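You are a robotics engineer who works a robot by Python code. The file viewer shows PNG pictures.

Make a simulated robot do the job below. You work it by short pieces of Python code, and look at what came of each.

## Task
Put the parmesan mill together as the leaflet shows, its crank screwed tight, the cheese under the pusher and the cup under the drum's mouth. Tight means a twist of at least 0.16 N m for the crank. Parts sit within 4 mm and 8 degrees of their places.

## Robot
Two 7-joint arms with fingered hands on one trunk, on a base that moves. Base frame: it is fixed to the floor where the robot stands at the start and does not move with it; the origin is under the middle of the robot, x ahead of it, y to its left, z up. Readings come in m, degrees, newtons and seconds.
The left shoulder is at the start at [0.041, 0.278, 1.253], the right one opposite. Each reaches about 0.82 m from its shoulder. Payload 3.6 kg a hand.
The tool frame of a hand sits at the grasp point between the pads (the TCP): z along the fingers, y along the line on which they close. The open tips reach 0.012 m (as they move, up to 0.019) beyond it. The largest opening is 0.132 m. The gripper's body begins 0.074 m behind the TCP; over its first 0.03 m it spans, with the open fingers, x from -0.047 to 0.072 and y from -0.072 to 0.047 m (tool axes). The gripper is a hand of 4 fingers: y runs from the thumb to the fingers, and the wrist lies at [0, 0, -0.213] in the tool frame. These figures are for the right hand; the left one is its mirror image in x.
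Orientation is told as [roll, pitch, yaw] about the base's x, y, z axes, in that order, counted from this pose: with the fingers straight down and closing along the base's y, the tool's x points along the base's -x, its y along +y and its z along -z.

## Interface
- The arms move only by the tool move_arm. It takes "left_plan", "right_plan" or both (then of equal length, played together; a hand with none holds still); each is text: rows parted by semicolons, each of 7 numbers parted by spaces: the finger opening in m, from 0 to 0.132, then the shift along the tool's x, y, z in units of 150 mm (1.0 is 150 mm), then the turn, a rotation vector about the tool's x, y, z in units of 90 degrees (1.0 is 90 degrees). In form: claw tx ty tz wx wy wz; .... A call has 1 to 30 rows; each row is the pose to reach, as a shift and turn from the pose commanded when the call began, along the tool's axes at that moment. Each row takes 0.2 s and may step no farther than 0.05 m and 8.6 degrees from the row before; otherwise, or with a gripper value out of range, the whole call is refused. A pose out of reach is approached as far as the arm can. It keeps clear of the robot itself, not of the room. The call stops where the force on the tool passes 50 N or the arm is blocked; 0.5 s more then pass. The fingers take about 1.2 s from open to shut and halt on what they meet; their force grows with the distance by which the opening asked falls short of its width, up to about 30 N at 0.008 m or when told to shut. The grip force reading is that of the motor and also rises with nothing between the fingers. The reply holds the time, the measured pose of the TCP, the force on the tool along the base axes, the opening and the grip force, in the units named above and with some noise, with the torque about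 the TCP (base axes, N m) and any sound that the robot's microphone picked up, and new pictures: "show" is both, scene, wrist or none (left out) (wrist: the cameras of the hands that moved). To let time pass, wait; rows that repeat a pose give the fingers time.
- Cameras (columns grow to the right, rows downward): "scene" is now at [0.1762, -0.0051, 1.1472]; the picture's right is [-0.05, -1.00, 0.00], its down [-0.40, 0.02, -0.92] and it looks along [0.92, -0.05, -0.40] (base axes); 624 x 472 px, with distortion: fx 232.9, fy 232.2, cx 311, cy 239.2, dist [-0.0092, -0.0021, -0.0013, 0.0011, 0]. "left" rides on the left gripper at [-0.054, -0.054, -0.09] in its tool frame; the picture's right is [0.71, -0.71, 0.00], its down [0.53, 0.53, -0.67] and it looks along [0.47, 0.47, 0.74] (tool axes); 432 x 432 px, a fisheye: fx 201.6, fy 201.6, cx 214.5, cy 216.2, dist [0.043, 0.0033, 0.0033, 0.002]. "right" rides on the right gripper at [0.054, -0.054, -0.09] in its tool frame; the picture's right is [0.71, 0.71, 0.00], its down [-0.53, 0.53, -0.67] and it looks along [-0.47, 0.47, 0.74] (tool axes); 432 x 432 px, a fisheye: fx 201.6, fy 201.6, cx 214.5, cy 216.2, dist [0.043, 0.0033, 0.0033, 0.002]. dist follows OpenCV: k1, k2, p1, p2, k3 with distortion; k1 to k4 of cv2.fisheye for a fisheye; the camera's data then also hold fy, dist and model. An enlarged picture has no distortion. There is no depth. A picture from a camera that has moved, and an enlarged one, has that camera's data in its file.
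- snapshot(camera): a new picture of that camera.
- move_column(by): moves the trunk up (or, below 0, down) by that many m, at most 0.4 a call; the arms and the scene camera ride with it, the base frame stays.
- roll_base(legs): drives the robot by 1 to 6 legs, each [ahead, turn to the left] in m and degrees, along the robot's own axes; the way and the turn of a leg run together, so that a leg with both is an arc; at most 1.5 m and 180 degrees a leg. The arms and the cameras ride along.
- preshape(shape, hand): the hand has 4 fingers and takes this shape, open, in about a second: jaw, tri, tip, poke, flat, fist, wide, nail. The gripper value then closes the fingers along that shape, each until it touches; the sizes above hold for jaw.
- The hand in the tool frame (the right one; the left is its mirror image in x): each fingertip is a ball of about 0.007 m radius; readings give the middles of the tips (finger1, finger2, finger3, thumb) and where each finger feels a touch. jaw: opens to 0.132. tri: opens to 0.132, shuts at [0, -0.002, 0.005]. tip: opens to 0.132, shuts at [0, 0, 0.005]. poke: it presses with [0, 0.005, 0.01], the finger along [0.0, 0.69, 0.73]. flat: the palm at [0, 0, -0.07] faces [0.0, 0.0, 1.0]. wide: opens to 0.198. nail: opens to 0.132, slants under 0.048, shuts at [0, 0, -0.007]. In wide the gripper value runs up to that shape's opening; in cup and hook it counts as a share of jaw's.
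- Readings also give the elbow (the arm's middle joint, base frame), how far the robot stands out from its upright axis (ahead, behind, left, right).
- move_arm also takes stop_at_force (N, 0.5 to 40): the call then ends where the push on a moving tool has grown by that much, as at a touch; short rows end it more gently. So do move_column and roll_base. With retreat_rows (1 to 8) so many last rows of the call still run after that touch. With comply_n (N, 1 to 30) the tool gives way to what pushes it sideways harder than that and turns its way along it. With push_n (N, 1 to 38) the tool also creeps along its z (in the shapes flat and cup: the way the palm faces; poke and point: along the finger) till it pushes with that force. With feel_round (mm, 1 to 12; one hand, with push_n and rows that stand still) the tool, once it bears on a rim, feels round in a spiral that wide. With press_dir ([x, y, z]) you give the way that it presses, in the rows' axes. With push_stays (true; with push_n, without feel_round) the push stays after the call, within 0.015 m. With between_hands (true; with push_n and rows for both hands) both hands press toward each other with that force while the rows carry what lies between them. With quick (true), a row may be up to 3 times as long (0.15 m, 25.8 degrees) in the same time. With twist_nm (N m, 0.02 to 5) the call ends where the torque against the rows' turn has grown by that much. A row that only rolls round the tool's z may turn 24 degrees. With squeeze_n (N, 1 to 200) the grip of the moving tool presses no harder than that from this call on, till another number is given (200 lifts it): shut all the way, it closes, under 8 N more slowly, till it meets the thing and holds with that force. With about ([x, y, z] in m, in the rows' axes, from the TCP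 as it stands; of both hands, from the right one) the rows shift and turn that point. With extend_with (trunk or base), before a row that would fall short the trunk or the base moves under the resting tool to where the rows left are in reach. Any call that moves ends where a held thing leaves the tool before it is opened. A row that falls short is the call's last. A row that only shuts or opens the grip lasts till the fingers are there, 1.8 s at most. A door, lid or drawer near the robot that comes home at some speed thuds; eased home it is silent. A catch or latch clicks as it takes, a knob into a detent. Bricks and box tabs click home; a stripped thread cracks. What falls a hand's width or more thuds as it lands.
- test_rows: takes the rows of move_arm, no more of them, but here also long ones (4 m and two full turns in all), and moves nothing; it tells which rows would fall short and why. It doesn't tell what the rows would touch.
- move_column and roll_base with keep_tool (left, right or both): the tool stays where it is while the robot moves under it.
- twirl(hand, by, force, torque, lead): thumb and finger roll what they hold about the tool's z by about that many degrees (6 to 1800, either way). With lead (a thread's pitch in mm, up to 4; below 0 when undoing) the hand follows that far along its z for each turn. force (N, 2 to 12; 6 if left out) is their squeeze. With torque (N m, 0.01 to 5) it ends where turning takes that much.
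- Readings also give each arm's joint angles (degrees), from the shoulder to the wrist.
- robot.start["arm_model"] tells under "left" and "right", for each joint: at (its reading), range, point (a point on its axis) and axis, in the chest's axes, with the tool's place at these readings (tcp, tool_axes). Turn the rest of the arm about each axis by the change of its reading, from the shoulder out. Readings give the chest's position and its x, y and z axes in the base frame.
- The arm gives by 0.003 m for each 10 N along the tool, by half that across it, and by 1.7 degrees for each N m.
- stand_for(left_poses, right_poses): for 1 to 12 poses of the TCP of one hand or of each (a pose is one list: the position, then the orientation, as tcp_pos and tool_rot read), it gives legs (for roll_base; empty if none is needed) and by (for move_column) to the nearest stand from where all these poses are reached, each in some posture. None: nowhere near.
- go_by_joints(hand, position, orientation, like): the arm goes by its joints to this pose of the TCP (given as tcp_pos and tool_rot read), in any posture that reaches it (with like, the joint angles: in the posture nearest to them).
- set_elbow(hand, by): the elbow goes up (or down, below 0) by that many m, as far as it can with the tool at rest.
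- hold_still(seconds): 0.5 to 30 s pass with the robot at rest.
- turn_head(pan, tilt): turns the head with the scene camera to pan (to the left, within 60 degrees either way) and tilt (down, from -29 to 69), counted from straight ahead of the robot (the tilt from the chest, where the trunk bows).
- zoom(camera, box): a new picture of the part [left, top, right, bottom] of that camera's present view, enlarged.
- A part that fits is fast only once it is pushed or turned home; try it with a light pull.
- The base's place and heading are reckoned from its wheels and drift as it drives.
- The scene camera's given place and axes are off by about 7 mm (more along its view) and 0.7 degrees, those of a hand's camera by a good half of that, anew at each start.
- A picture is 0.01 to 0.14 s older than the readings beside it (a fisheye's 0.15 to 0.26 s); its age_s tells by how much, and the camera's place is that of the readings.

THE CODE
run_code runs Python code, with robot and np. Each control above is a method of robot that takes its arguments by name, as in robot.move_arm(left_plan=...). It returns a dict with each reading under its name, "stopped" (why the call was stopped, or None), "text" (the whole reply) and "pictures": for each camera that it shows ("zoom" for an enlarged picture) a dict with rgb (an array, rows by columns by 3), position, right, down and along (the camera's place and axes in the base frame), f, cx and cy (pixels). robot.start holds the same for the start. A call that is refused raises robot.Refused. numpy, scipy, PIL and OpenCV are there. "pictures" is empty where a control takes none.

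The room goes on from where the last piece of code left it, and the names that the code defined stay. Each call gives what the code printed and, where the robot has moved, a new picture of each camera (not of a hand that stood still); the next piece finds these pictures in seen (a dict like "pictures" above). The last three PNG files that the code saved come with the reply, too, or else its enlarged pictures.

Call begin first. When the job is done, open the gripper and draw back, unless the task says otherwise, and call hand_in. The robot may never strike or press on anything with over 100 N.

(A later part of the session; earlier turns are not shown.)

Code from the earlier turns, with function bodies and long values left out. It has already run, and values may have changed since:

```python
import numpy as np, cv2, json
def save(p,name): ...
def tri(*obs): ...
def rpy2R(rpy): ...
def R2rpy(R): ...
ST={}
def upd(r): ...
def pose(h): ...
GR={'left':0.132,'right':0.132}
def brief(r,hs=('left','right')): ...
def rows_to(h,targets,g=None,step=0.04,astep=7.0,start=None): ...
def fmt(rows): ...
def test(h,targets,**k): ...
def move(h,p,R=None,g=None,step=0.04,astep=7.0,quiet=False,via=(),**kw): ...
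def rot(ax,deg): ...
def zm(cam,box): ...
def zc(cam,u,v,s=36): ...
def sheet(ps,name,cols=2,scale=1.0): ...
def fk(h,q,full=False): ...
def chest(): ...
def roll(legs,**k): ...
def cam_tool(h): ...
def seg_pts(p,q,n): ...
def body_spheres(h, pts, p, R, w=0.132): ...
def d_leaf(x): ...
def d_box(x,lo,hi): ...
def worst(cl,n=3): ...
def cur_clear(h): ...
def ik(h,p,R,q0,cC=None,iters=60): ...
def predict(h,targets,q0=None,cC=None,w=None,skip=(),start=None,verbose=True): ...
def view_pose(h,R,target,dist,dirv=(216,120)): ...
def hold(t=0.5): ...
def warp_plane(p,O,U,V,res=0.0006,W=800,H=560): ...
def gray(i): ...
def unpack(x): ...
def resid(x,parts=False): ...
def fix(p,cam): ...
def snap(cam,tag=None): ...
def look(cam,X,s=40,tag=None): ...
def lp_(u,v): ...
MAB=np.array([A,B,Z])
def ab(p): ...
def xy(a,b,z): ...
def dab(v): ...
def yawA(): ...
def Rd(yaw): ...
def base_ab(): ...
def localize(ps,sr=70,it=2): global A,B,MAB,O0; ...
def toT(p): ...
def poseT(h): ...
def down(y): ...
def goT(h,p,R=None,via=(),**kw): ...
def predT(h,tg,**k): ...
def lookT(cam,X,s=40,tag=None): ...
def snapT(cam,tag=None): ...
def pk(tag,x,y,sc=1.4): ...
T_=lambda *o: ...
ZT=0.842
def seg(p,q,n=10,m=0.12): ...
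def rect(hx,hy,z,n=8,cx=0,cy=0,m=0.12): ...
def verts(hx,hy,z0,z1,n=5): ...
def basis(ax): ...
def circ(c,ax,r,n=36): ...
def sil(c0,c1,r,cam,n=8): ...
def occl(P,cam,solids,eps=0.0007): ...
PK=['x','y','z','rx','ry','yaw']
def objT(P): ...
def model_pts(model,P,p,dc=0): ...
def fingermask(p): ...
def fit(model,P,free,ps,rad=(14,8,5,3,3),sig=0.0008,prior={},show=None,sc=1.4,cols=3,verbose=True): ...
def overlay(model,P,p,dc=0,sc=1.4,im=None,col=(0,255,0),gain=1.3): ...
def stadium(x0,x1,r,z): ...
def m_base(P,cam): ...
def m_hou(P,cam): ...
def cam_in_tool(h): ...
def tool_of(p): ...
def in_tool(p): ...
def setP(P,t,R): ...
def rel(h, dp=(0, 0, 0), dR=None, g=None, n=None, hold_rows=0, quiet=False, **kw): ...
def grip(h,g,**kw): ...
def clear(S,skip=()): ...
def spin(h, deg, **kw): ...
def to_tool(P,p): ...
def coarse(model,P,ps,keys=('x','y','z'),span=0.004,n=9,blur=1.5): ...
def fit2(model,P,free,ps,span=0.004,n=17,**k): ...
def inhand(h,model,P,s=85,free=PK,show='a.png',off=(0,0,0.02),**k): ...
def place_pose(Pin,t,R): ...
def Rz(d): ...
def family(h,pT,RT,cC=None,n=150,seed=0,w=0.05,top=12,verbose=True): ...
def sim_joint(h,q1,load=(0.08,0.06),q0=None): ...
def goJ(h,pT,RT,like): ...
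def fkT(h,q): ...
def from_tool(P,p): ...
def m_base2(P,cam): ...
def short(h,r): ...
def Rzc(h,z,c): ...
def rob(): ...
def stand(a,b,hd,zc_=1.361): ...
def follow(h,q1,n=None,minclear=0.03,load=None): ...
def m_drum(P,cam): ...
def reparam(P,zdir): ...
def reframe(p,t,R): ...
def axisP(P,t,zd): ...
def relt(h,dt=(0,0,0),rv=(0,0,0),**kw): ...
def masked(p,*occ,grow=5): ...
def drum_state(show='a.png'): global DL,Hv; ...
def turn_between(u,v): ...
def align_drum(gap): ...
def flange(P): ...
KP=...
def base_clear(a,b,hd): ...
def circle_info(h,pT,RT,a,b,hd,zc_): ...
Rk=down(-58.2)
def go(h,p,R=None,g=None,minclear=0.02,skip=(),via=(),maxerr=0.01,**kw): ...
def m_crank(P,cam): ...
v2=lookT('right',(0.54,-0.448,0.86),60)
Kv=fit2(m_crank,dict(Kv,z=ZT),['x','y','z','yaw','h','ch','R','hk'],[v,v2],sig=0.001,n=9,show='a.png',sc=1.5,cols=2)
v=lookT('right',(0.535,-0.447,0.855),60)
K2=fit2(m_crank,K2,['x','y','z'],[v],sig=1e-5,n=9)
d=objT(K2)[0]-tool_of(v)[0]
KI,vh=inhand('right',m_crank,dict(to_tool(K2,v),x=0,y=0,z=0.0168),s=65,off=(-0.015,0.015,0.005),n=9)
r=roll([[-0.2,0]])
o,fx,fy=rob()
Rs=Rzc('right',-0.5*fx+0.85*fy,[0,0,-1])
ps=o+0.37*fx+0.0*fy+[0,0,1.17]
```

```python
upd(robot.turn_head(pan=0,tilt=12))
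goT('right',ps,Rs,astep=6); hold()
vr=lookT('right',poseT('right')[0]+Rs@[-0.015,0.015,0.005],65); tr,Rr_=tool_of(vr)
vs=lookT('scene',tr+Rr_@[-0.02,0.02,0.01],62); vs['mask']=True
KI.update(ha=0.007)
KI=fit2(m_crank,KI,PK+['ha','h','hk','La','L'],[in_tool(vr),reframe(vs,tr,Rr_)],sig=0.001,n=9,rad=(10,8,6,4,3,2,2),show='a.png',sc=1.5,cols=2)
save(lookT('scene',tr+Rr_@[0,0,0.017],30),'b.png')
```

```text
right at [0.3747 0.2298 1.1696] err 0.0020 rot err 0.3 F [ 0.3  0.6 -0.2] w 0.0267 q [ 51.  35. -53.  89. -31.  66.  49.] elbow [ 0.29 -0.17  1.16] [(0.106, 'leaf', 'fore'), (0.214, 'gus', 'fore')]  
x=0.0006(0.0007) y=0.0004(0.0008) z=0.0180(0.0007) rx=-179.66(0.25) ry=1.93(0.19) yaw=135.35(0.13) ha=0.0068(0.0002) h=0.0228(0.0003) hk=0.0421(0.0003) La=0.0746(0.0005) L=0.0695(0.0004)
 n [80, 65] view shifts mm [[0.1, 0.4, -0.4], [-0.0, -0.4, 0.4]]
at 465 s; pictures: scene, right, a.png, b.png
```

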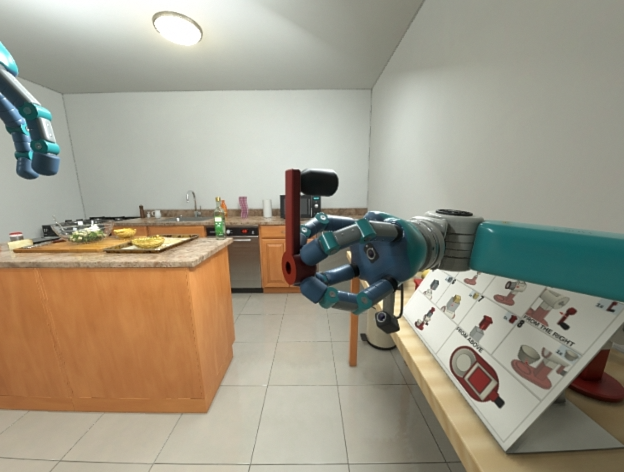

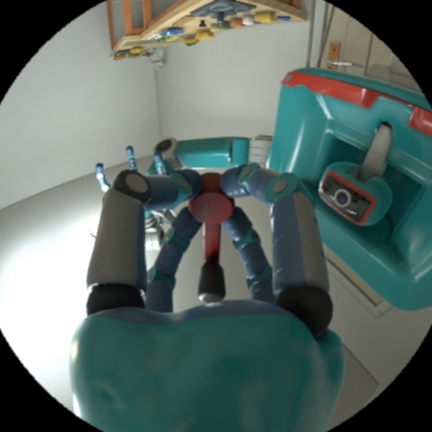

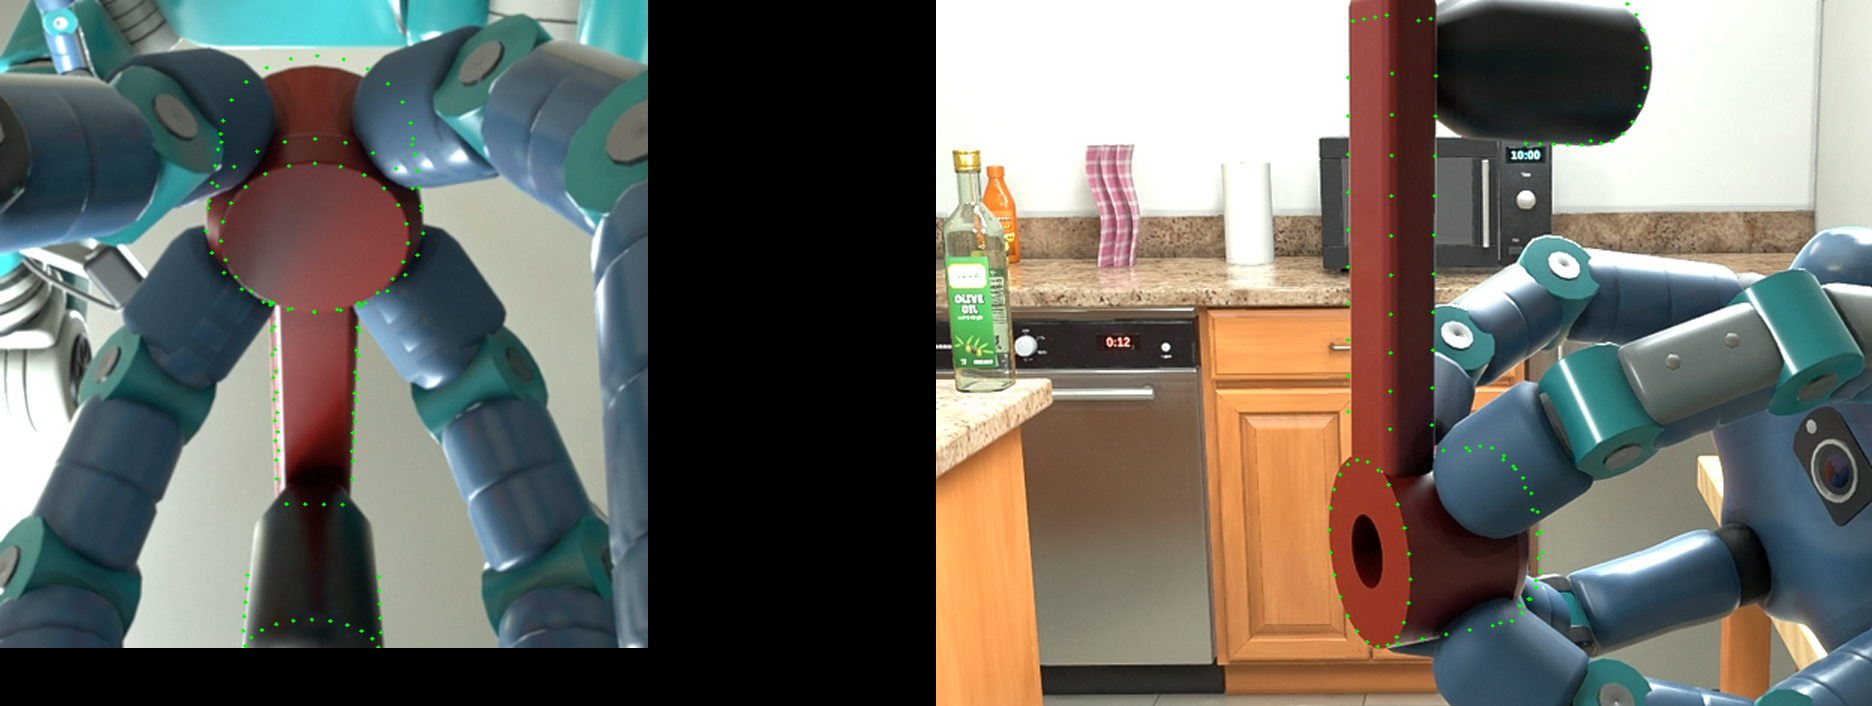

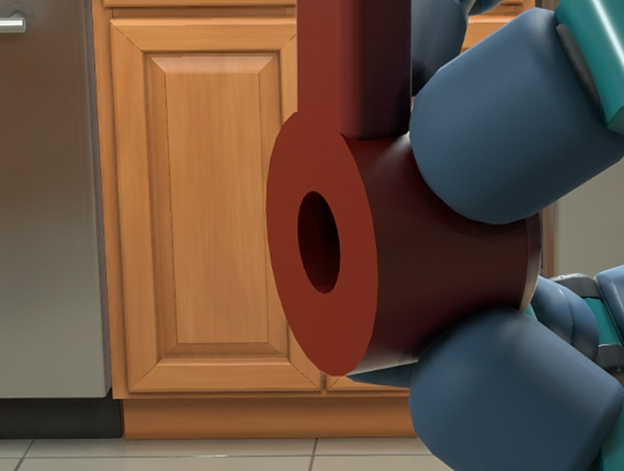

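```python
def m_crank(P,cam):
    z=(0,0,1); c=lambda h,x=0:(x,0,h); L=P['L']; w=P['w']/2; ch=P['ch']
    a,b=circ(c(0),z,P['R'],28); k=a[:,0]<0.011
    E=[(a[k],b[k]),circ(c(P['h']-ch),z,P['R'],24),circ(c(P['h']),z,P['R']-ch,24),circ(c(0),z,P['rh'],14)]+sil(c(0),c(P['h']-ch),P['R'],cam,5)
    E+=[seg((0.012,s*(w-0.0003),h),(P['La'],s*(w-0.0003),h),10) for s in(1,-1) for h in(0.0003,P['ha'])]+[seg((P['La'],-w,h),(P['La'],w,h),3) for h in(0.0003,P['ha'])]
    E+=sil(c(P['hk']-0.018,L),c(P['hk']-0.005,L),P['Rk'],cam,6)
    S=[('cyl',c(0),c(P['h']-ch),P['R']),('cyl',c(0),c(P['h']),P['R']-ch),('box',(0,-w,0),(P['La'],w,P['ha'])),('cyl',c(P['hk']-0.025,L),c(P['hk']-0.003,L),P['Rk'])]
    return E,S
KI.update(h=0.02,ch=0.002,R=0.0137,hk=0.0406,La=0.0774,L=0.0688,ha=0.0067,rh=0.0052,w=0.014,x=0.0005,y=0,z=0.017,ry=0.5,rx=180)
Rs2=Rzc('right',-0.35*fx+0.9*fy,[0,0,-1]); goT('right',ps+0.02*fx,Rs2)
KV=[]
def kview():
    hold(); s=snapT('right'); tr,Rr_=tool_of(s)
    v=reframe(lookT('scene',tr+Rr_@[-0.022,0.022,0.005],62),tr,Rr_); KV.append(v)
kview()
for d in (80,-170,-80):
    spin('right',d); kview()
vr=lookT('right',poseT('right')[0]+poseT('right')[1]@[-0.015,0.015,0.005],65)
KI=fit2(m_crank,KI,PK+['rh','w','ha','h','Rk','L'],[in_tool(vr)]+KV,sig=0.001,n=7,span=0.0015,rad=(10,8,6,4,3,2,2),show='a.png',sc=1.0,cols=3,prior=dict(h=0.0005,ha=0.0005,w=0.0005))
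K1=fit(m_crank,KI,['x','y','z'],[in_tool(vr)],sig=1e-5,rad=(6,4,3,2))
```

```text
right at [0.3967 0.2316 1.1701] err 0.0007 rot err 0.4 F [-0.3  0.7  0.9] w 0.0265 q [ 50.  37. -52.  92. -32.  57.  51.] elbow [ 0.28 -0.18  1.16] [(0.105, 'leaf', 'fore'), (0.214, 'gus', 'fore')]  
right [0.3973 0.2337 1.17  ] rpy [89.8 35.  21.6] F [-0.6  0.1 -0.2] T [-0.01  0.   -0.02] w 0.0266 gf 24.1  
  q [61.8, 43.3, -70.7, 91.9, -10.1, 52.2, 114.1]
right [0.3974 0.2338 1.1701] rpy [ -89.9  -44.7 -158.6] F [ 0.3 -0.4 -0.5] T [ 0.02 -0.02  0.01] w 0.0273 gf 23.5  
  q [40.5, 26.8, -34.9, 91.1, -51.0, 67.0, -27.3]
right [0.3972 0.2341 1.1706] rpy [ -89.7   35.  -158.3] F [-0.9 -0.6 -0.6] T [ 0.01 -0.02  0.  ] w 0.0273 gf 23.5  
  q [36.0, 18.2, -23.9, 91.0, -62.8, 76.0, -100.7]
x=-0.0012(0.0005) y=0.0011(0.0005) z=0.0173(0.0005) rx=179.53(0.19) ry=1.48(0.08) yaw=135.21(0.09) rh=0.0051(0.0001) w=0.0139(0.0002) ha=0.0072(0.0001) h=0.0202(0.0001) Rk=0.0108(0.0001) L=0.0695(0.0002)
 n [76, 84, 81, 72, 87] view shifts mm [[-0.5, 0.4, -0.1], [-1.0, -0.3, 0.3], [-0.4, 1.6, 0.4], [-0.4, -0.8, -0.3], [2.4, -0.9, -0.3]]
x=-0.0005(0.0003) y=0.0006(0.0002) z=0.0172(0.0005)
 n [77] view shifts mm [[-0.0, 0.0, 0.0]]
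at 474 s; pictures: scene, right, a.png
```

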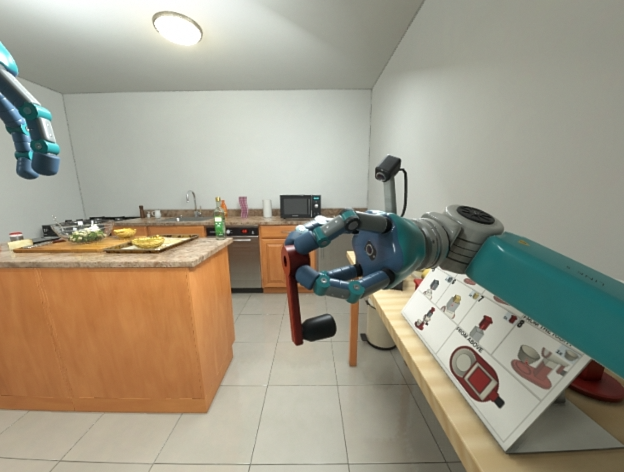

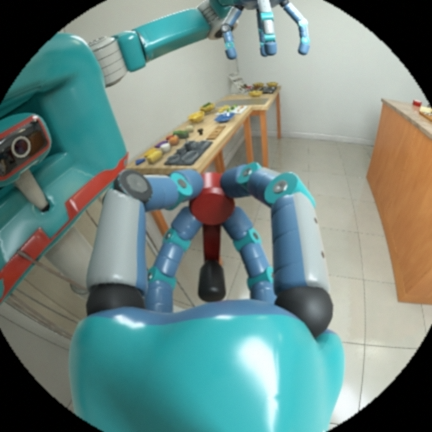

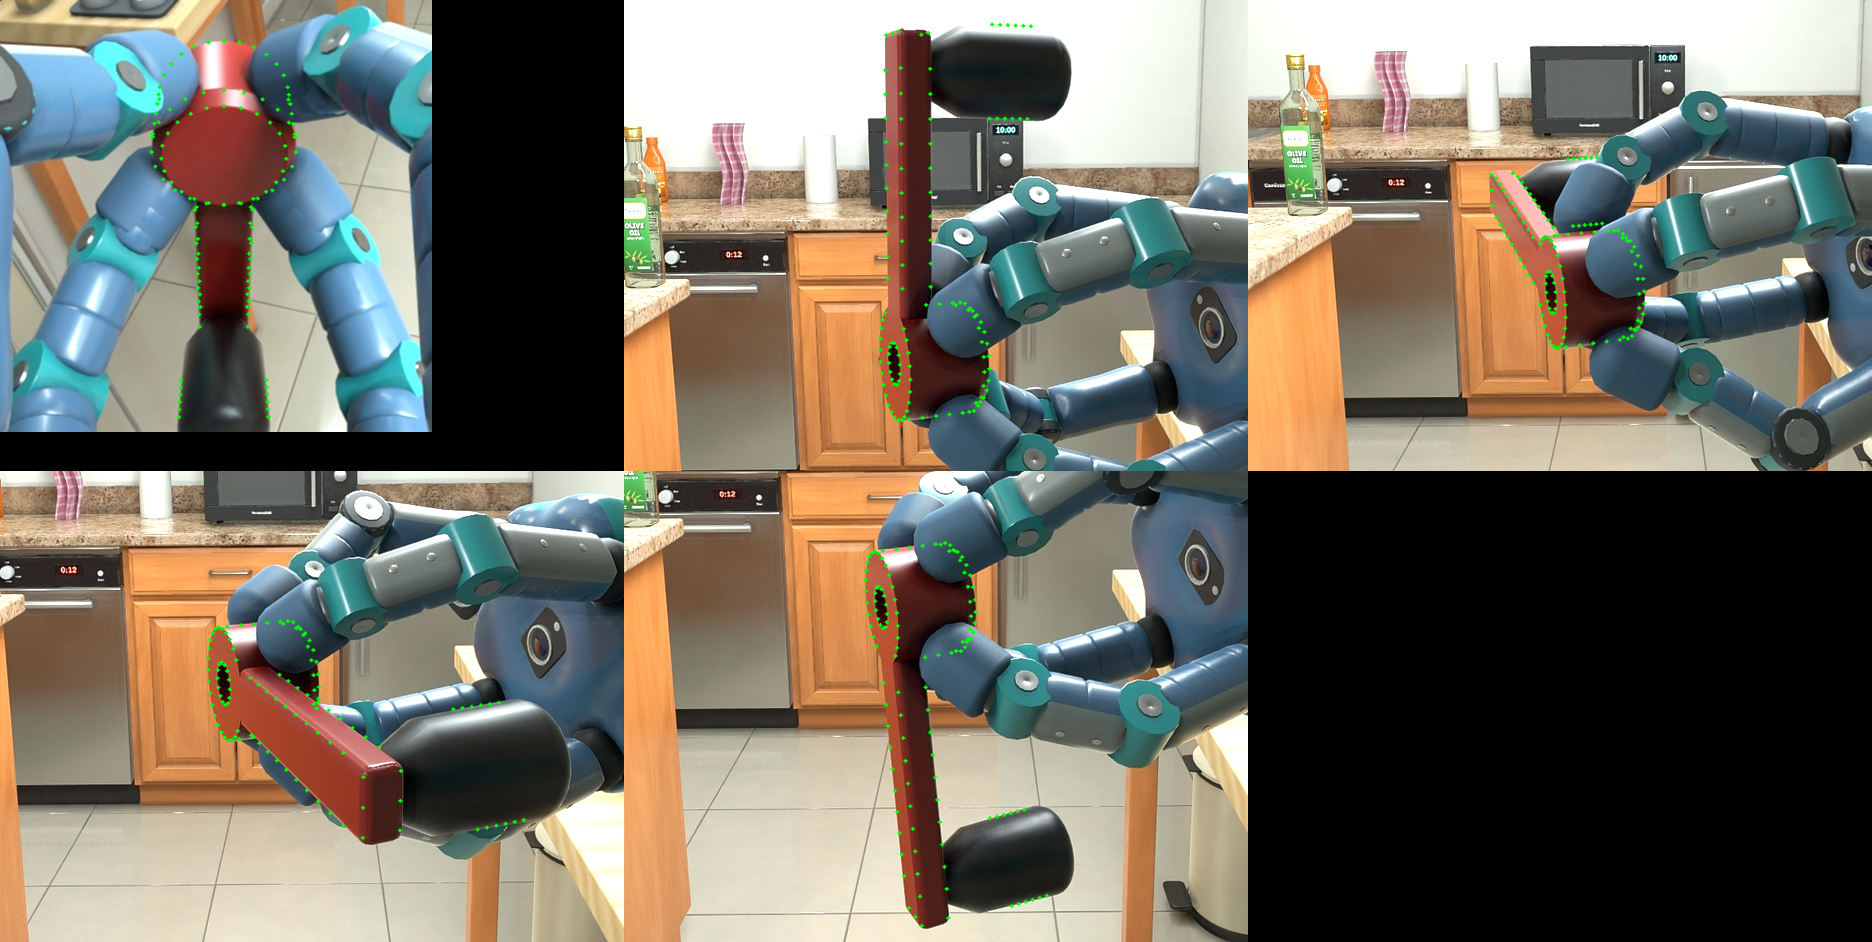

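```python
KI.update(x=-0.0007,y=0.0007,z=0.0172)
o,fx,fy=rob(); d78=np.cos(np.radians(78))*fx+np.sin(np.radians(78))*fy
goT('left',o+0.30*fx+0.44*fy+[0,0,1.23],poseT('left')[1])
goT('right',o+0.32*fx+0.17*fy+[0,0,1.08],Rzc('right',d78,[0,0,1]),astep=6)
print(ST['stands out'])
for h in('left','right'):
    e=ab(ST[h+'_elbow'])-o; print(h,'elbow robot frame',round(e@fx,3),round(e@fy,3),e[2])
# sweep check of the turn and the drive
def sweep(poses,load=None):
    o0,_,_=rob(); h0=base_ab()[2]; c,C=chest(); best={}
    for h in('left','right'):
        p,R,pts,_=fk(h,ST[h+'_joint angles'],True); S=body_spheres(h,pts@C.T+c,c+C@p,C@R,ST[h+'_gripper_width'])
        if load and h in load: S.append(('load',c+C@p+C@R@np.array(load[h][0]),load[h][1]))
        for a,b,hd in poses:
            S2=[(h[0]+' '+n,xy(*(np.array([a,b,0])+Rz(hd-h0)@(ab(x)-o0))),r_) for n,x,r_ in S]
            for k,v in clear(S2).items():
                if k not in best or v[0]<best[k][0]: best[k]=v
    print('sweep',worst(best,4),'base',min(base_clear(*p) for p in poses))
P_=[(0.006+0.05*t,0.23-0.01*t,-80*t) for t in np.linspace(0,1,12)]+[(0.056+0.06*t,0.22-0.35*t,-80) for t in np.linspace(0,1,12)]
sweep(P_,{'right':((-0.02,0.02,0.0),0.06)})
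```

```text
left at [0.3028 0.6744 1.2291] err 0.0035 rot err 0.1 F [ 0.3 -0.4  0.9] w 0.1016 q [ 60. 114. -46. 124. 115. -90.  43.] elbow [0.04 0.8  1.43] [(0.428, 'back', 'shoulder'), (0.701, 'table', 'shoulder')]  
right at [0.3233 0.4019 1.0809] err 0.0030 rot err 0.1 F [ 0.3 -0.9  0.3] w 0.027 q [  12.   -0.  -47.  104. -120.   33.  -92.] elbow [ 0.11 -0.03  1.  ] [(0.238, 'table', 'fore'), (0.287, 'leaf', 'fore')]  
[0.368, 0.256, 0.647, 0.347]
left elbow robot frame 0.036 0.57 1.4306
right elbow robot frame 0.101 -0.259 1.0031
sweep [(0.065, 'wall', 'r load'), (0.09, 'leaf', 'r load'), (0.149, 'stud', 'r load'), (0.153, 'mill', 'r load')] base 0.055
at 477 s; pictures: scene, right, left
```

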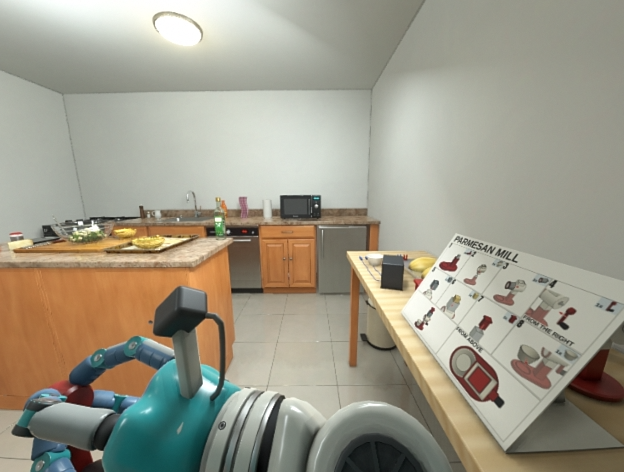

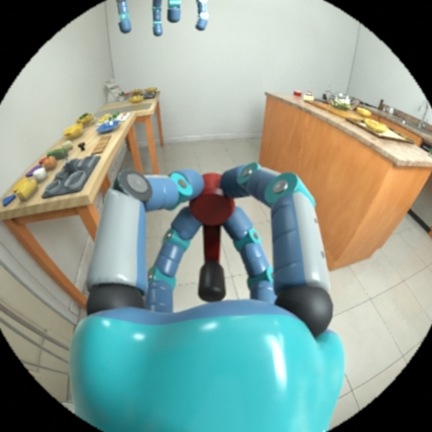

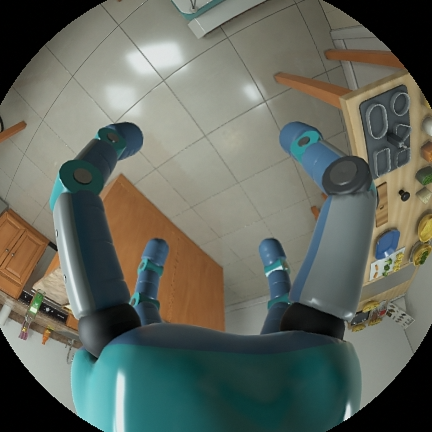

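```python
r=roll([[0,-80]])
upd(robot.turn_head(pan=45,tilt=30)); hold()
localize([look('scene',xy(0.67,-0.13,0.97),80)])
print(cur_clear('left'),cur_clear('right'))
```

```text
t=481.6 stopped=None
  right_touch: [[0.0133, 0.0001, 0.0038], [-0.0002, 0.014, 0.003], [-0.0144, -0.0001, 0.0035], [-0.0005, -0.0129, 0.003]]
  stops so far: 1
base (0.051, 0.231, -80.4)
localize n 88 shift mm [ -2.6 -11.3] deg -0.86 res 0.09
localize n 90 shift mm [0.1 0. ] deg -0.04 res 0.09
base (0.051, 0.231, -79.3)
[(0.209, 'leaf', 'finger'), (0.298, 'gus', 'finger'), (0.319, 'mill', 'finger')] [(0.165, 'back', 'shoulder'), (0.193, 'leaf', 'finger'), (0.238, 'table', 'finger')]
at 484 s; pictures: scene, right, left, 679_zoom.png
```

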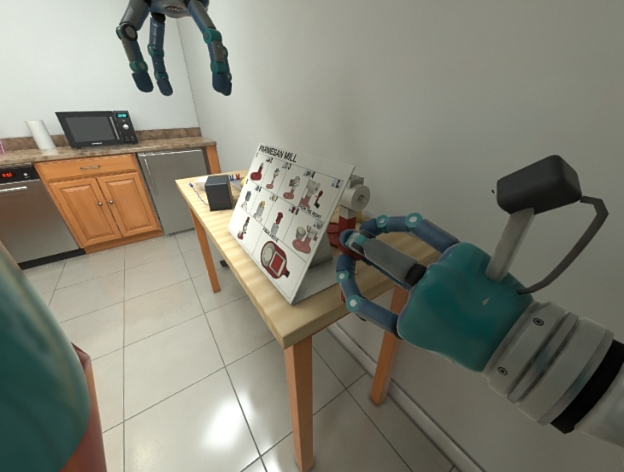

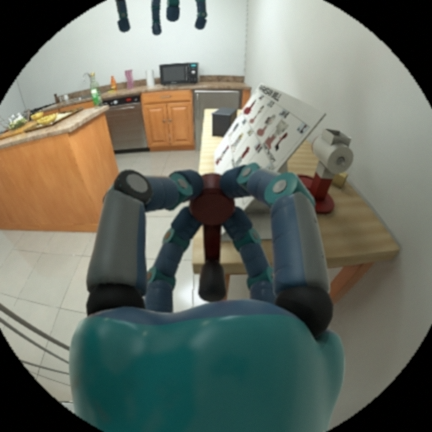

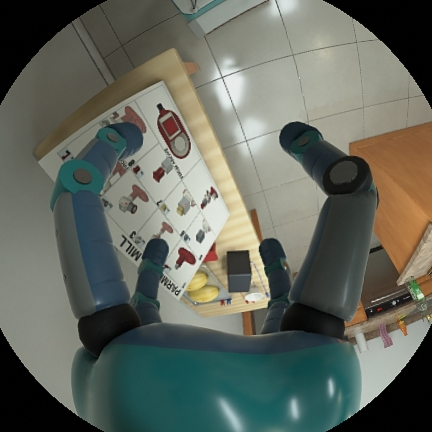

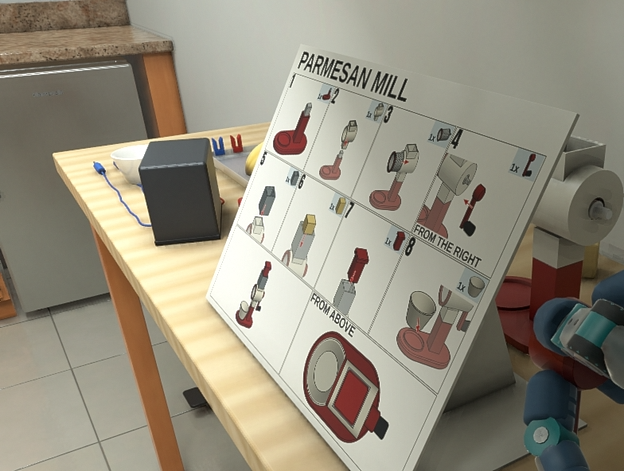

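```python
o,fx,fy=rob()
for drive in (0.33,0.37):
    of=o+drive*fx
    for dz in (0.0,0.05,0.09):
        P1=np.array([0.532,-0.338,0.989+dz])-of+o
        Rw=Rzc('right',(1,0,0),(0,0,1))
        tg=[(xy(*P1),MAB.T@Rw)]+[(xy(*P1),MAB.T@Rw@Rz(a_)) for a_ in (-60,60,150,240)]
        rows=rows_to('right',tg,step=0.15,astep=30)
        print(drive,dz,robot.test_rows(right_plan=fmt(rows))['text'].split('\n')[0])
    print(of,base_clear(of[0],of[1],-79.3))
    family('right',(0.532,-0.338,0.989),Rw,cC=stand(of[0],of[1],-79.3,1.235),top=5,n=60)
```

```text
0.33 0.0 right hand would fall short: row 2, 3, 4, 5, 6, 7, 8, 9, 10, 11, 12, 13, 14, 15 (row 2: the arm would meet the robot's body; short by 0.08 m and 0.0 degrees; the last pose is in reach with the trunk moved by -0.55 m; with extend_with the robot looks for a place from which the rows are in reach)
0.33 0.05 right hand would fall short: row 2, 3, 4, 5, 6, 7, 8, 9, 10, 11, 12, 13, 14, 15 (row 2: the arm would meet the robot's body; short by 0.088 m and 0.0 degrees; the last pose is in reach with the trunk moved by -0.45 m; with extend_with the robot looks for a place from which the rows are in reach)
0.33 0.09 right hand would fall short: row 2, 3, 4, 5, 6, 7, 8, 9, 10, 11, 12, 13, 14, 15 (row 2: the arm would meet the robot's body; short by 0.074 m and 0.0 degrees; the last pose is in reach with the trunk moved by -0.4 m; with extend_with the robot looks for a place from which the rows are in reach)
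[ 0.1123 -0.0933  0.    ] 0.052
margin 4 [ 67. -19. -94.  53. -81. -23. -73.] elbow [ 0.052 -0.363  1.098] [(0.001, 'mill', 'finger'), (0.011, 'stud', 'finger')]
margin 4 [ 57. -19. -82.  53. -97. -14. -73.] elbow [ 0.04  -0.347  1.067] [(0.001, 'mill', 'finger'), (0.011, 'stud', 'finger')]
margin 3 [  52.  -20.  -76.   53. -114.   -9.  -66.] elbow [ 0.036 -0.333  1.051] [(0.001, 'mill', 'finger'), (0.011, 'stud', 'finger')]
margin 3 [ 50. -20. -74.  53.  59.   8. 119.] elbow [ 0.036 -0.329  1.047] [(0.001, 'mill', 'finger'), (0.011, 'stud', 'finger')]
margin 2 [  78.  -21. -107.   53.  -67.  -33.  -66.] elbow [ 0.072 -0.367  1.137] [(0.001, 'mill', 'finger'), (0.011, 'stud', 'finger')]
0.37 0.0 right hand would fall short: row 2, 3, 4, 5, 6, 7, 8, 9, 10, 11, 12, 13, 14, 15 (row 2: the arm would meet the robot's body; short by 0.11 m and 0.0 degrees; the last pose is in reach with the trunk moved by -0.55 m; with extend_with the robot looks for a place from which the rows are in reach)
0.37 0.05 right hand would fall short: row 2, 3, 4, 5, 6, 7, 8, 9, 10, 11, 12, 13, 14, 15 (row 2: the arm would meet the robot's body; short by 0.091 m and 0.0 degrees; the last pose is in reach with the trunk moved by -0.5 m; with extend_with the robot looks for a place from which the rows are in reach)
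0.37 0.09 right hand would fall short: row 2, 3, 4, 5, 6, 7, 8, 9, 10, 11, 12, 13, 14, 15 (row 2: the arm would meet the robot's body; short by 0.088 m and 0.0 degrees; the last pose is in reach with the trunk moved by -0.45 m; with extend_with the robot looks for a place from which the rows are in reach)
[ 0.1197 -0.1326  0.    ] 0.052
margin 5 [  54.  -18.  -84.   61.  -74.  -16. -100.] elbow [ 0.04  -0.38   1.053] [(0.001, 'mill', 'finger'), (0.011, 'stud', 'finger')]
margin 4 [ 67. -19. -96.  61. -66. -27. -88.] elbow [ 0.058 -0.402  1.096] [(0.001, 'mill', 'finger'), (0.011, 'stud', 'finger')]
margin 4 [ 48. -19. -79.  61. 104.  11.  75.] elbow [ 0.035 -0.365  1.037] [(0.001, 'mill', 'finger'), (0.011, 'stud', 'finger')]
margin 2 [  79.  -21. -108.   61.  123.   37.  102.] elbow [ 0.081 -0.406  1.138] [(0.001, 'mill', 'finger'), (0.011, 'stud', 'finger')]
margin 2 [  41.  -21.  -71.   61.  -71.   -4. -122.] elbow [ 0.031 -0.34   1.018] [(0.001, 'mill', 'finger'), (0.011, 'stud', 'finger')]
at 484 s; pictures: scene
```

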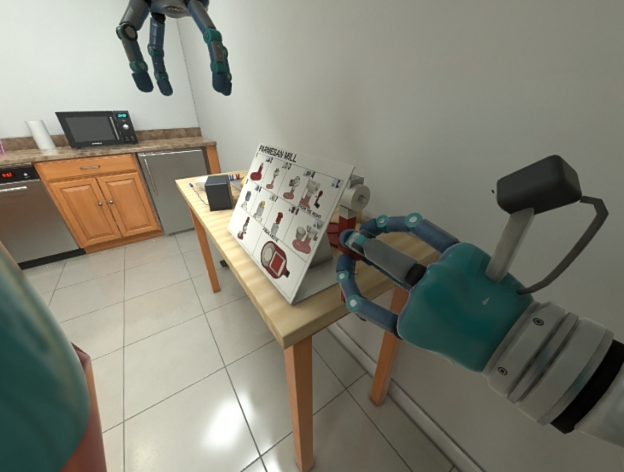

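```python
def emul(st,pT,RT,dz=0):
    o,_,_=rob(); h0=base_ab()[2]; Rr=Rz(h0-st[2])
    return xy(*(o+Rr@(np.array(pT)-[st[0],st[1],0])+[0,0,dz])),MAB.T@Rr@RT
res=[]
for hd in (-35,-45,-55,-65):
    for b in (-0.02,-0.07,-0.12,-0.17):
        aa=[a for a in np.arange(0.0,0.16,0.01) if base_clear(a,b,hd)>=0.03]
        if not aa: continue
        a=max(aa); st=(a,b,hd); out=[]
        for dz in (0.0,0.06):
            tg=[emul(st,(0.47,-0.338,0.989),Rw,dz),emul(st,(0.535,-0.338,0.989),Rw,dz)]+[emul(st,(0.535,-0.338,0.989),Rw@Rz(a_),dz) for a_ in (-30,90,200)]
            t=robot.test_rows(right_plan=fmt(rows_to('right',tg,step=0.15,astep=30)))['text'].split('\n')[0]
            out.append('ok' if 'every row' in t else t[t.find('('):][:70])
        print(np.round(st,2),base_clear(*st),'right d %.2f worst elbow %s'%circle_info('right',(0.535,-0.338,0.989),Rw,*st,1.26),'left d %.2f'%circle_info('left',(0.592,-0.338,1.03),down(0),*st,1.26)[0],out)
```

```text
[  0.07  -0.02 -35.  ] 0.038 right d 0.48 worst elbow -0.4849858810560028 left d 0.62 ['(row 12: joint 5, 7 at its end (1 is at the shoulder); short by 0.002 ', "(row 9: the arm would meet the robot's body; short by 0.0 m and 7.0 de"]
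[  0.04  -0.07 -35.  ] 0.033 right d 0.50 worst elbow -0.4962429887938219 left d 0.60 ['(row 12: joint 5, 7 at its end (1 is at the shoulder); short by 0.001 ', "(row 3: the arm would meet the robot's body; short by 0.032 m and 0.0 "]
[  0.04  -0.12 -35.  ] 0.031 right d 0.50 worst elbow -0.5191006395860545 left d 0.56 ["(row 2: the arm would meet the robot's body; short by 0.024 m and 5.0 ", "(row 2: the arm would meet the robot's body; short by 0.029 m and 7.0 "]
[  0.03  -0.02 -45.  ] 0.034 right d 0.55 worst elbow -0.4119945690890789 left d 0.59 ["(row 12: the arm would meet the robot's body; short by 0.0 m and 288.0", "(row 7: the arm would meet the robot's body; short by 0.0 m and 3.0 de"]
[  0.03  -0.07 -45.  ] 0.032 right d 0.54 worst elbow -0.44417157389613304 left d 0.55 ["(row 12: the arm would meet the robot's body; short by 0.0 m and 288.0", "(row 3: the arm would meet the robot's body; short by 0.063 m and 0.0 "]
[  0.05  -0.12 -45.  ] 0.035 right d 0.53 worst elbow -0.48660098791743855 left d 0.50 ["(row 2: the arm would meet the robot's body; short by 0.01 m and 2.0 d", "(row 2: the arm would meet the robot's body; short by 0.021 m and 5.0 "]
[  0.03  -0.02 -55.  ] 0.038 right d 0.59 worst elbow -0.33948643970529335 left d 0.55 ["(row 3: the arm would meet the robot's body; short by 0.026 m and 0.0 ", "(row 12: the arm would meet the robot's body; short by 0.0 m and 309.0"]
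[  0.06  -0.07 -55.  ] 0.034 right d 0.55 worst elbow -0.4178056439064426 left d 0.49 ["(row 3: the arm would meet the robot's body; short by 0.011 m and 0.0 ", "(row 2: the arm would meet the robot's body; short by 0.064 m and 0.0 "]
[  0.1   -0.12 -55.  ] 0.03 right d 0.52 worst elbow -0.4801580498582003 left d 0.42 ["(row 2: the arm would meet the robot's body; short by 0.061 m and 0.0 ", "(row 2: the arm would meet the robot's body; short by 0.063 m and 0.0 "]
[  0.07  -0.02 -65.  ] 0.037 right d 0.59 worst elbow -0.3170997660208132 left d 0.48 ["(row 3: the arm would meet the robot's body; short by 0.039 m and 0.0 ", "(row 3: the arm would meet the robot's body; short by 0.011 m and 0.0 "]
[  0.1   -0.07 -65.  ] 0.031 right d 0.55 worst elbow -0.39978765753788215 left d 0.42 ["(row 2: the arm would meet the robot's body; short by 0.02 m and 0.0 d", "(row 2: the arm would meet the robot's body; short by 0.054 m and 0.0 "]
[  0.12  -0.12 -65.  ] 0.034 right d 0.53 worst elbow -0.45072259712997165 left d 0.37 ["(row 2: the arm would meet the robot's body; short by 0.06 m and 0.0 d", "(row 2: the arm would meet the robot's body; short by 0.066 m and 0.0 "]
[  0.14  -0.17 -65.  ] 0.036 right d 0.51 worst elbow -0.4927204988085071 left d 0.31 ["(row 1: the arm would meet the robot's body; short by 0.006 m and 1.0 ", "(row 1: the arm would meet the robot's body; short by 0.012 m and 2.0 "]
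at 484 s; pictures: scene
```

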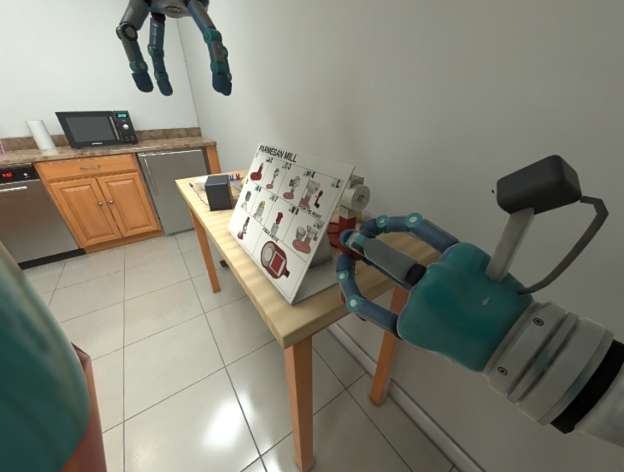

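```python
st=(0.035,-0.08,-45); print(base_clear(*st))
p_,R_=emul(st,(0.50,-0.338,0.989),Rw); print(ab(p_))
go('right',p_,R_,astep=6)
def roll_test(h,angles,pre=()):
    p,R=pose(h)
    for a_ in angles:
        n=int(np.ceil(abs(a_)/15)); rows=[[GR[h],0,0,(pre or 0)/0.15,0,0,0]]+[[GR[h],0,0,(pre or 0)/0.15,0,0,a_*i/n/90] for i in range(1,n+1)]
        print(a_,robot.test_rows(**{h+'_plan':fmt(rows)})['text'].split('\n')[0][:200])
roll_test('right',(-90,200,260),0.03)
r=upd(robot.set_elbow(hand='right',by=0.06)); print(r['stopped'],ST['right_joint angles'],ab(ST['right_elbow']),cur_clear('right'))
roll_test('right',(-90,200,260),0.03)
```

```text
0.026
[ 0.2897 -0.2442  0.989 ]
right at [ 0.289  -0.222   0.9995] err 0.0245 rot err 3.7 F [-0.3 -0.5 -1.2] w 0.027 q [  22.   -5.  -43.   72. -156.    1.  -58.] elbow [-0.14  0.04  1.03] [(0.15, 'leaf', 'finger'), (0.159, 'table', 'finger')]  {'right hand out of reach, approached as far as the arm can': "row 6 (row 6: the arm would meet the robot's body; short by 0.024 m and 4.0 degrees)"}
Traceback (most recent call last):
  File "code107", line 4, in <module>
    go('right',p_,R_,astep=6)
    ~~^^^^^^^^^^^^^^^^^^^^^^^
  File "code96", line 13, in go
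    assert np.linalg.norm(pp-p)<0.015 or kw.get('stop_at_force'),'fell short'
           ^^^^^^^^^^^^^^^^^^^^^^^^^^^^^^^^^^^^^^^^^^^^^^^^^^^^^
AssertionError: fell short
at 486 s; pictures: scene, right
```

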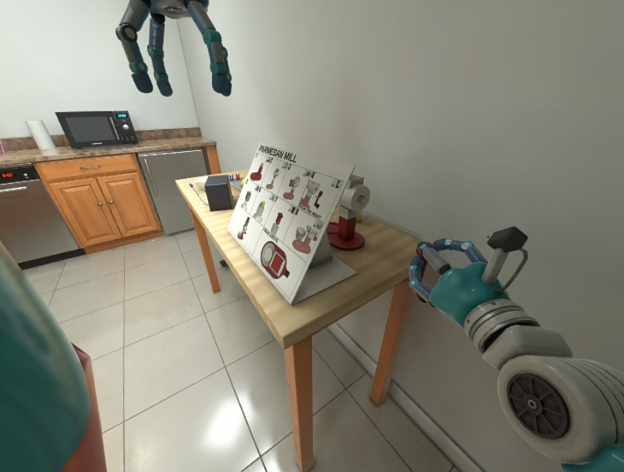

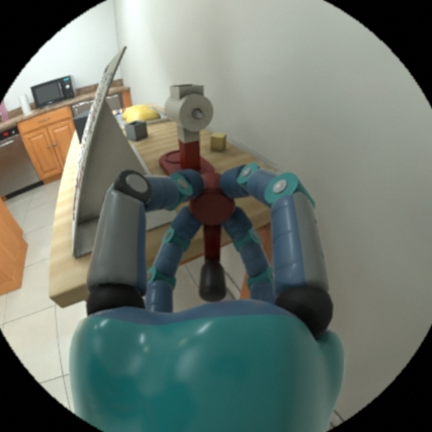

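```python
def roll_test(h,angles,pre=0):
    for a_ in angles:
        n=int(np.ceil(abs(a_)/15)); rows=[[GR[h],0,0,pre/0.15,0,0,0]]+[[GR[h],0,0,pre/0.15,0,0,a_*i/n/90] for i in range(1,n+1)]
        print(a_,robot.test_rows(**{h+'_plan':fmt(rows)})['text'].split('\n')[0][:200])
r=upd(robot.set_elbow(hand='right',by=0.10)); print(r['stopped'],ST['right_joint angles'],ab(ST['right_elbow']),cur_clear('right'))
go('right',p_,R_,astep=6)
roll_test('right',(-60,-120,150,240),0.03)
```

```text
None [22.4, -5.6, -42.5, 72.1, -155.8, 0.7, -58.1] [-0.1368  0.0397  1.0271] [(0.148, 'leaf', 'finger'), (0.16, 'table', 'finger'), (0.166, 'back', 'shoulder')]
right at [ 0.2889 -0.2221  0.9996] err 0.0245 rot err 3.7 F [-0.9 -0.3 -1.1] w 0.027 q [  22.   -6.  -42.   72. -156.    1.  -58.] elbow [-0.14  0.04  1.03] [(0.148, 'leaf', 'finger'), (0.16, 'table', 'finger')]  {'right hand out of reach, approached as far as the arm can': "row 1 (row 1: the arm would meet the robot's body; short by 0.024 m and 4.0 degrees)"}
Traceback (most recent call last):
  File "code108", line 7, in <module>
    go('right',p_,R_,astep=6)
    ~~^^^^^^^^^^^^^^^^^^^^^^^
  File "code96", line 13, in go
    assert np.linalg.norm(pp-p)<0.015 or kw.get('stop_at_force'),'fell short'
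           ^^^^^^^^^^^^^^^^^^^^^^^^^^^^^^^^^^^^^^^^^^^^^^^^^^^^^
AssertionError: fell short
at 488 s; pictures: scene
```

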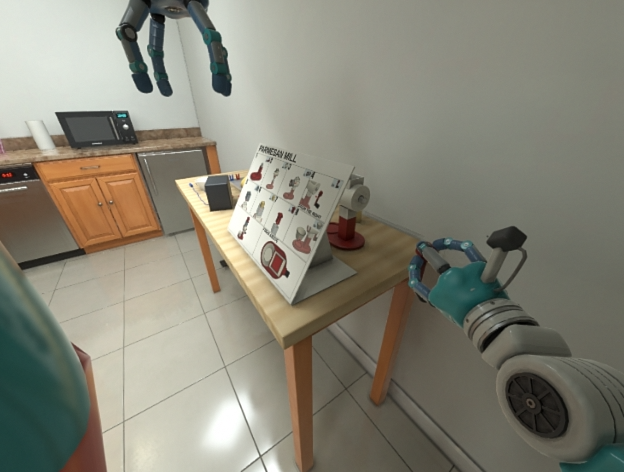

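```python
print(r['text'][-300:])
F=family('right',ab(p_),MAB@R_,top=14,n=120)
```

```text
el left (down, up): [-0.581, 0.095]
robot x, y, heading: [-0.1017, 0.2386, -53.5]
stands out: [0.515, 0.26, 0.647, 0.347]
chest position: [-0.0992, 0.2382, 1.3022]
chest axes: [[0.5936, -0.8048, -0.0028], [0.8048, 0.5936, -0.0001], [0.0017, -0.0022, 1.0]]
head pan, tilt: [44.9, 30.0]
stops so far: 1
margin 30 [ 56.   7. -91.  67. -63. -41. -95.] elbow [-0.141 -0.095  1.123] [(0.141, 'table', 'finger'), (0.148, 'leaf', 'finger')]
margin 30 [ 52.   7. -86.  67. 114.  37.  82.] elbow [-0.146 -0.086  1.11 ] [(0.141, 'table', 'finger'), (0.148, 'leaf', 'finger')]
margin 29 [  64.    6. -104.   67.  -54.  -49.  -88.] elbow [-0.122 -0.112  1.157] [(0.141, 'table', 'finger'), (0.148, 'leaf', 'finger')]
margin 28 [  43.    5.  -71.   67.  -75.  -27. -104.] elbow [-0.153 -0.054  1.076] [(0.141, 'table', 'finger'), (0.148, 'leaf', 'finger')]
margin 28 [  69.    5. -110.   67.  130.   53.   96.] elbow [-0.109 -0.117  1.174] [(0.141, 'table', 'finger'), (0.148, 'leaf', 'finger')]
margin 27 [ 41.   4. -69.  67. 103.  25.  74.] elbow [-0.153 -0.047  1.07 ] [(0.141, 'table', 'finger'), (0.148, 'leaf', 'finger')]
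margin 26 [  72.    3. -116.   66.  -45.  -57.  -80.] elbow [-0.095 -0.119  1.189] [(0.141, 'table', 'finger'), (0.148, 'leaf', 'finger')]
margin 24 [  34.    1.  -58.   66.  -86.  -17. -109.] elbow [-0.148 -0.019  1.051] [(0.141, 'table', 'finger'), (0.148, 'leaf', 'finger')]
margin 19 [ 28.  -4. -47.  66.  79.   8.  74.] elbow [-0.135  0.015  1.036] [(0.141, 'table', 'finger'), (0.148, 'leaf', 'finger')]
margin 16 [  25.   -7.  -42.   66. -124.   -4.  -90.] elbow [-0.127  0.031  1.031] [(0.141, 'table', 'finger'), (0.148, 'leaf', 'finger')]
margin 15 [ 24.  -8. -41.  66.  48.   3.  97.] elbow [-0.125  0.033  1.031] [(0.141, 'table', 'finger'), (0.148, 'leaf', 'finger')]
margin 15 [  24.   -8.  -40.   66. -138.   -3.  -77.] elbow [-0.124  0.035  1.03 ] [(0.141, 'table', 'finger'), (0.148, 'leaf', 'finger')]
margin 15 [ 24.  -8. -40.  66.  33.   3. 111.] elbow [-0.123  0.037  1.03 ] [(0.141, 'table', 'finger'), (0.148, 'leaf', 'finger')]
margin 14 [ 23.  -9. -38.  66.  12.   2. 131.] elbow [-0.121  0.04   1.029] [(0.141, 'table', 'finger'), (0.148, 'leaf', 'finger')]
at 488 s; pictures: none, as the robot has not moved
```

```python
q1=[54,7,-88,67,-65,-39,-97]
sim_joint('right',q1,load=(0.0,0.07))
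r=goJ('right',ab(p_),MAB@R_,q1)
roll_test('right',(-60,-120,150,240),0.035)
roll_test('right',(-60,240),-0.03)
```

```text
[[0.29, -0.22, 1.0], [0.3, -0.21, 1.02], [0.32, -0.2, 1.03], [0.32, -0.19, 1.04], [0.33, -0.18, 1.04], [0.33, -0.18, 1.04], [0.33, -0.18, 1.04], [0.32, -0.19, 1.03], [0.32, -0.2, 1.02], [0.31, -0.22, 1.01], [0.29, -0.24, 0.99]] [(0.052, 'leaf', 'load'), (0.111, 'table', 'load'), (0.132, 'gus', 'load')]
Traceback (most recent call last):
  File "code110", line 4, in <module>
    r=goJ('right',ab(p_),MAB@R_,q1)
  File "code51", line 15, in goJ
    r=upd(robot.go_by_joints(hand=h,position=[float(x) for x in xy(*pT)],orientation=[float(x) for x in R2rpy(MAB.T@RT)],like=[float(x) for x in like])); rep(h,r); print('  q',r[h+'_joint angles'],cur_clear(h)); return r
          ~~~~~~~~~~~~~~~~~~^^^^^^^^^^^^^^^^^^^^^^^^^^^^^^^^^^^^^^^^^^^^^^^^^^^^^^^^^^^^^^^^^^^^^^^^^^^^^^^^^^^^^^^^^^^^^^^^^^^^^^^^^^^^^^^^^^^^^^^^^^^
Refused: it found no way there; nothing moved
at 488 s; pictures: scene
```

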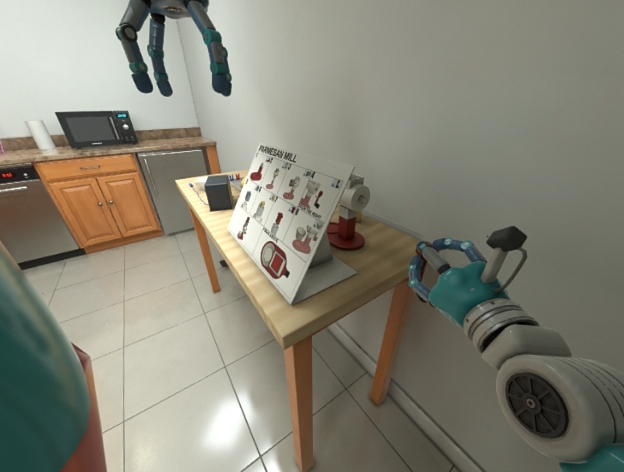

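```python
o,fx,fy=rob(); p0,R0_=poseT('right'); zd=R0_[:,2]
Rt=turn_between(zd,(zd+[0,0,0.5])/np.linalg.norm(zd+[0,0,0.5]))@R0_
goT('right',p0-0.10*fy+[0,0,0.08],Rt,astep=5,step=0.025)
r=upd(robot.set_elbow(hand='right',by=0.12)); print(r['stopped'],ST['right_joint angles'],ab(ST['right_elbow']),cur_clear('right'))
```

```text
right at [ 0.1901 -0.2418  1.0793] err 0.0013 rot err 0.7 F [ 0.5  0.8 -0.4] w 0.027 q [  28.   14.  -55.   80. -138.  -33.  -57.] elbow [-0.23 -0.02  1.04] [(0.162, 'back', 'elbow'), (0.239, 'leaf', 'finger')]  
None [60.8, 21.1, -102.4, 79.6, -83.3, -68.8, -73.7] [-0.2013 -0.1261  1.1601] [(0.169, 'back', 'shoulder'), (0.239, 'leaf', 'finger'), (0.271, 'wall', 'finger')]
at 491 s; pictures: scene, right
```

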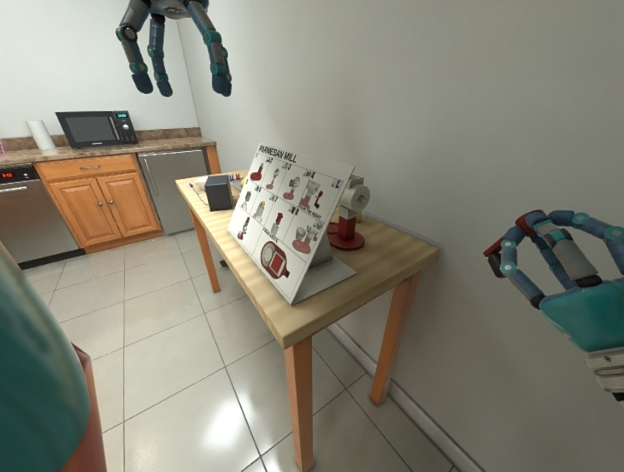

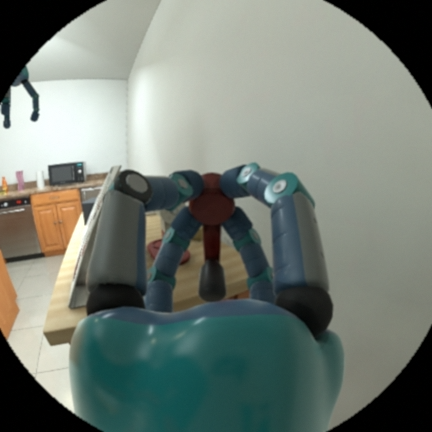

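```python
go('right',p_,R_,astep=5,step=0.025)
roll_test('right',(-70,240),0.035)
roll_test('right',(-70,240),-0.03)
for hd in (-45,-55,-65):
    for b in (-0.03,-0.07,-0.11):
        aa=[a for a in np.arange(0.0,0.16,0.01) if base_clear(a,b,hd)>=0.03]
        if not aa: continue
        a=max(aa); st=(a,b,hd); out=[]
        for dz in (0.0,):
            tg=[emul(st,(0.47,-0.338,0.989),Rw,dz),emul(st,(0.535,-0.338,0.989),Rw,dz)]+[emul(st,(0.535,-0.338,0.989),Rw@Rz(a_),dz) for a_ in (-60,90,230)]
            t=robot.test_rows(right_plan=fmt(rows_to('right',tg,step=0.15,astep=25)))['text'].split('\n')[0]
            out.append('ok' if 'every row' in t else t[t.find('('):][:90])
        print(np.round(st,2),base_clear(*st),'right d %.2f worst elbow %s'%circle_info('right',(0.535,-0.338,0.989),Rw,*st,1.30),'left d %.2f'%circle_info('left',(0.592,-0.338,1.03),down(0),*st,1.30)[0],out)
```

```text
right at [ 0.2888 -0.243   0.9901] err 0.0019 rot err 0.4 F [-0.7 -0.2  0.1] w 0.0272 q [  62.    7. -100.   68.  -56.  -48.  -90.] elbow [-0.13 -0.11  1.15] [(0.153, 'table', 'finger'), (0.157, 'leaf', 'finger')]  
-70 every row is in reach
240 every row is in reach
-70 every row is in reach
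240 every row is in reach
[  0.03  -0.03 -45.  ] 0.031 right d 0.57 worst elbow -0.39108229150346957 left d 0.59 ["(row 15: the arm would meet the robot's body; short by 0.0 m and 52.0 degrees; another pos"]
[  0.03  -0.07 -45.  ] 0.032 right d 0.57 worst elbow -0.41752702899750377 left d 0.56 ["(row 15: the arm would meet the robot's body; short by 0.0 m and 70.0 degrees; another pos"]
[  0.04  -0.11 -45.  ] 0.035 right d 0.56 worst elbow -0.4498126209781683 left d 0.52 ["(row 15: the arm would meet the robot's body; short by 0.0 m and 80.0 degrees; another pos"]
[  0.03  -0.03 -55.  ] 0.039 right d 0.61 worst elbow None left d 0.54 ["(row 2: the arm would meet the robot's body; short by 0.028 m and 0.0 degrees; the last po"]
[  0.06  -0.07 -55.  ] 0.034 right d 0.58 worst elbow -0.38838673964090464 left d 0.49 ["(row 15: the arm would meet the robot's body; short by 0.0 m and 238.0 degrees; the last p"]
[  0.09  -0.11 -55.  ] 0.033 right d 0.55 worst elbow -0.44522549472108125 left d 0.44 ["(row 15: the arm would meet the robot's body; short by 0.0 m and 148.0 degrees; the last p"]
[  0.08  -0.03 -65.  ] 0.033 right d 0.60 worst elbow -0.2911747122117208 left d 0.47 ["(row 2: the arm would meet the robot's body; short by 0.035 m and 0.0 degrees; the last po"]
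[  0.1   -0.07 -65.  ] 0.031 right d 0.57 worst elbow -0.371368242539835 left d 0.42 ["(row 2: the arm would meet the robot's body; short by 0.02 m and 0.0 degrees; the last pos"]
[  0.12  -0.11 -65.  ] 0.03 right d 0.55 worst elbow -0.42152735584165335 left d 0.38 ["(row 3: the arm would meet the robot's body; short by 0.011 m and 0.0 degrees; the last po"]
at 493 s; pictures: scene, right
```

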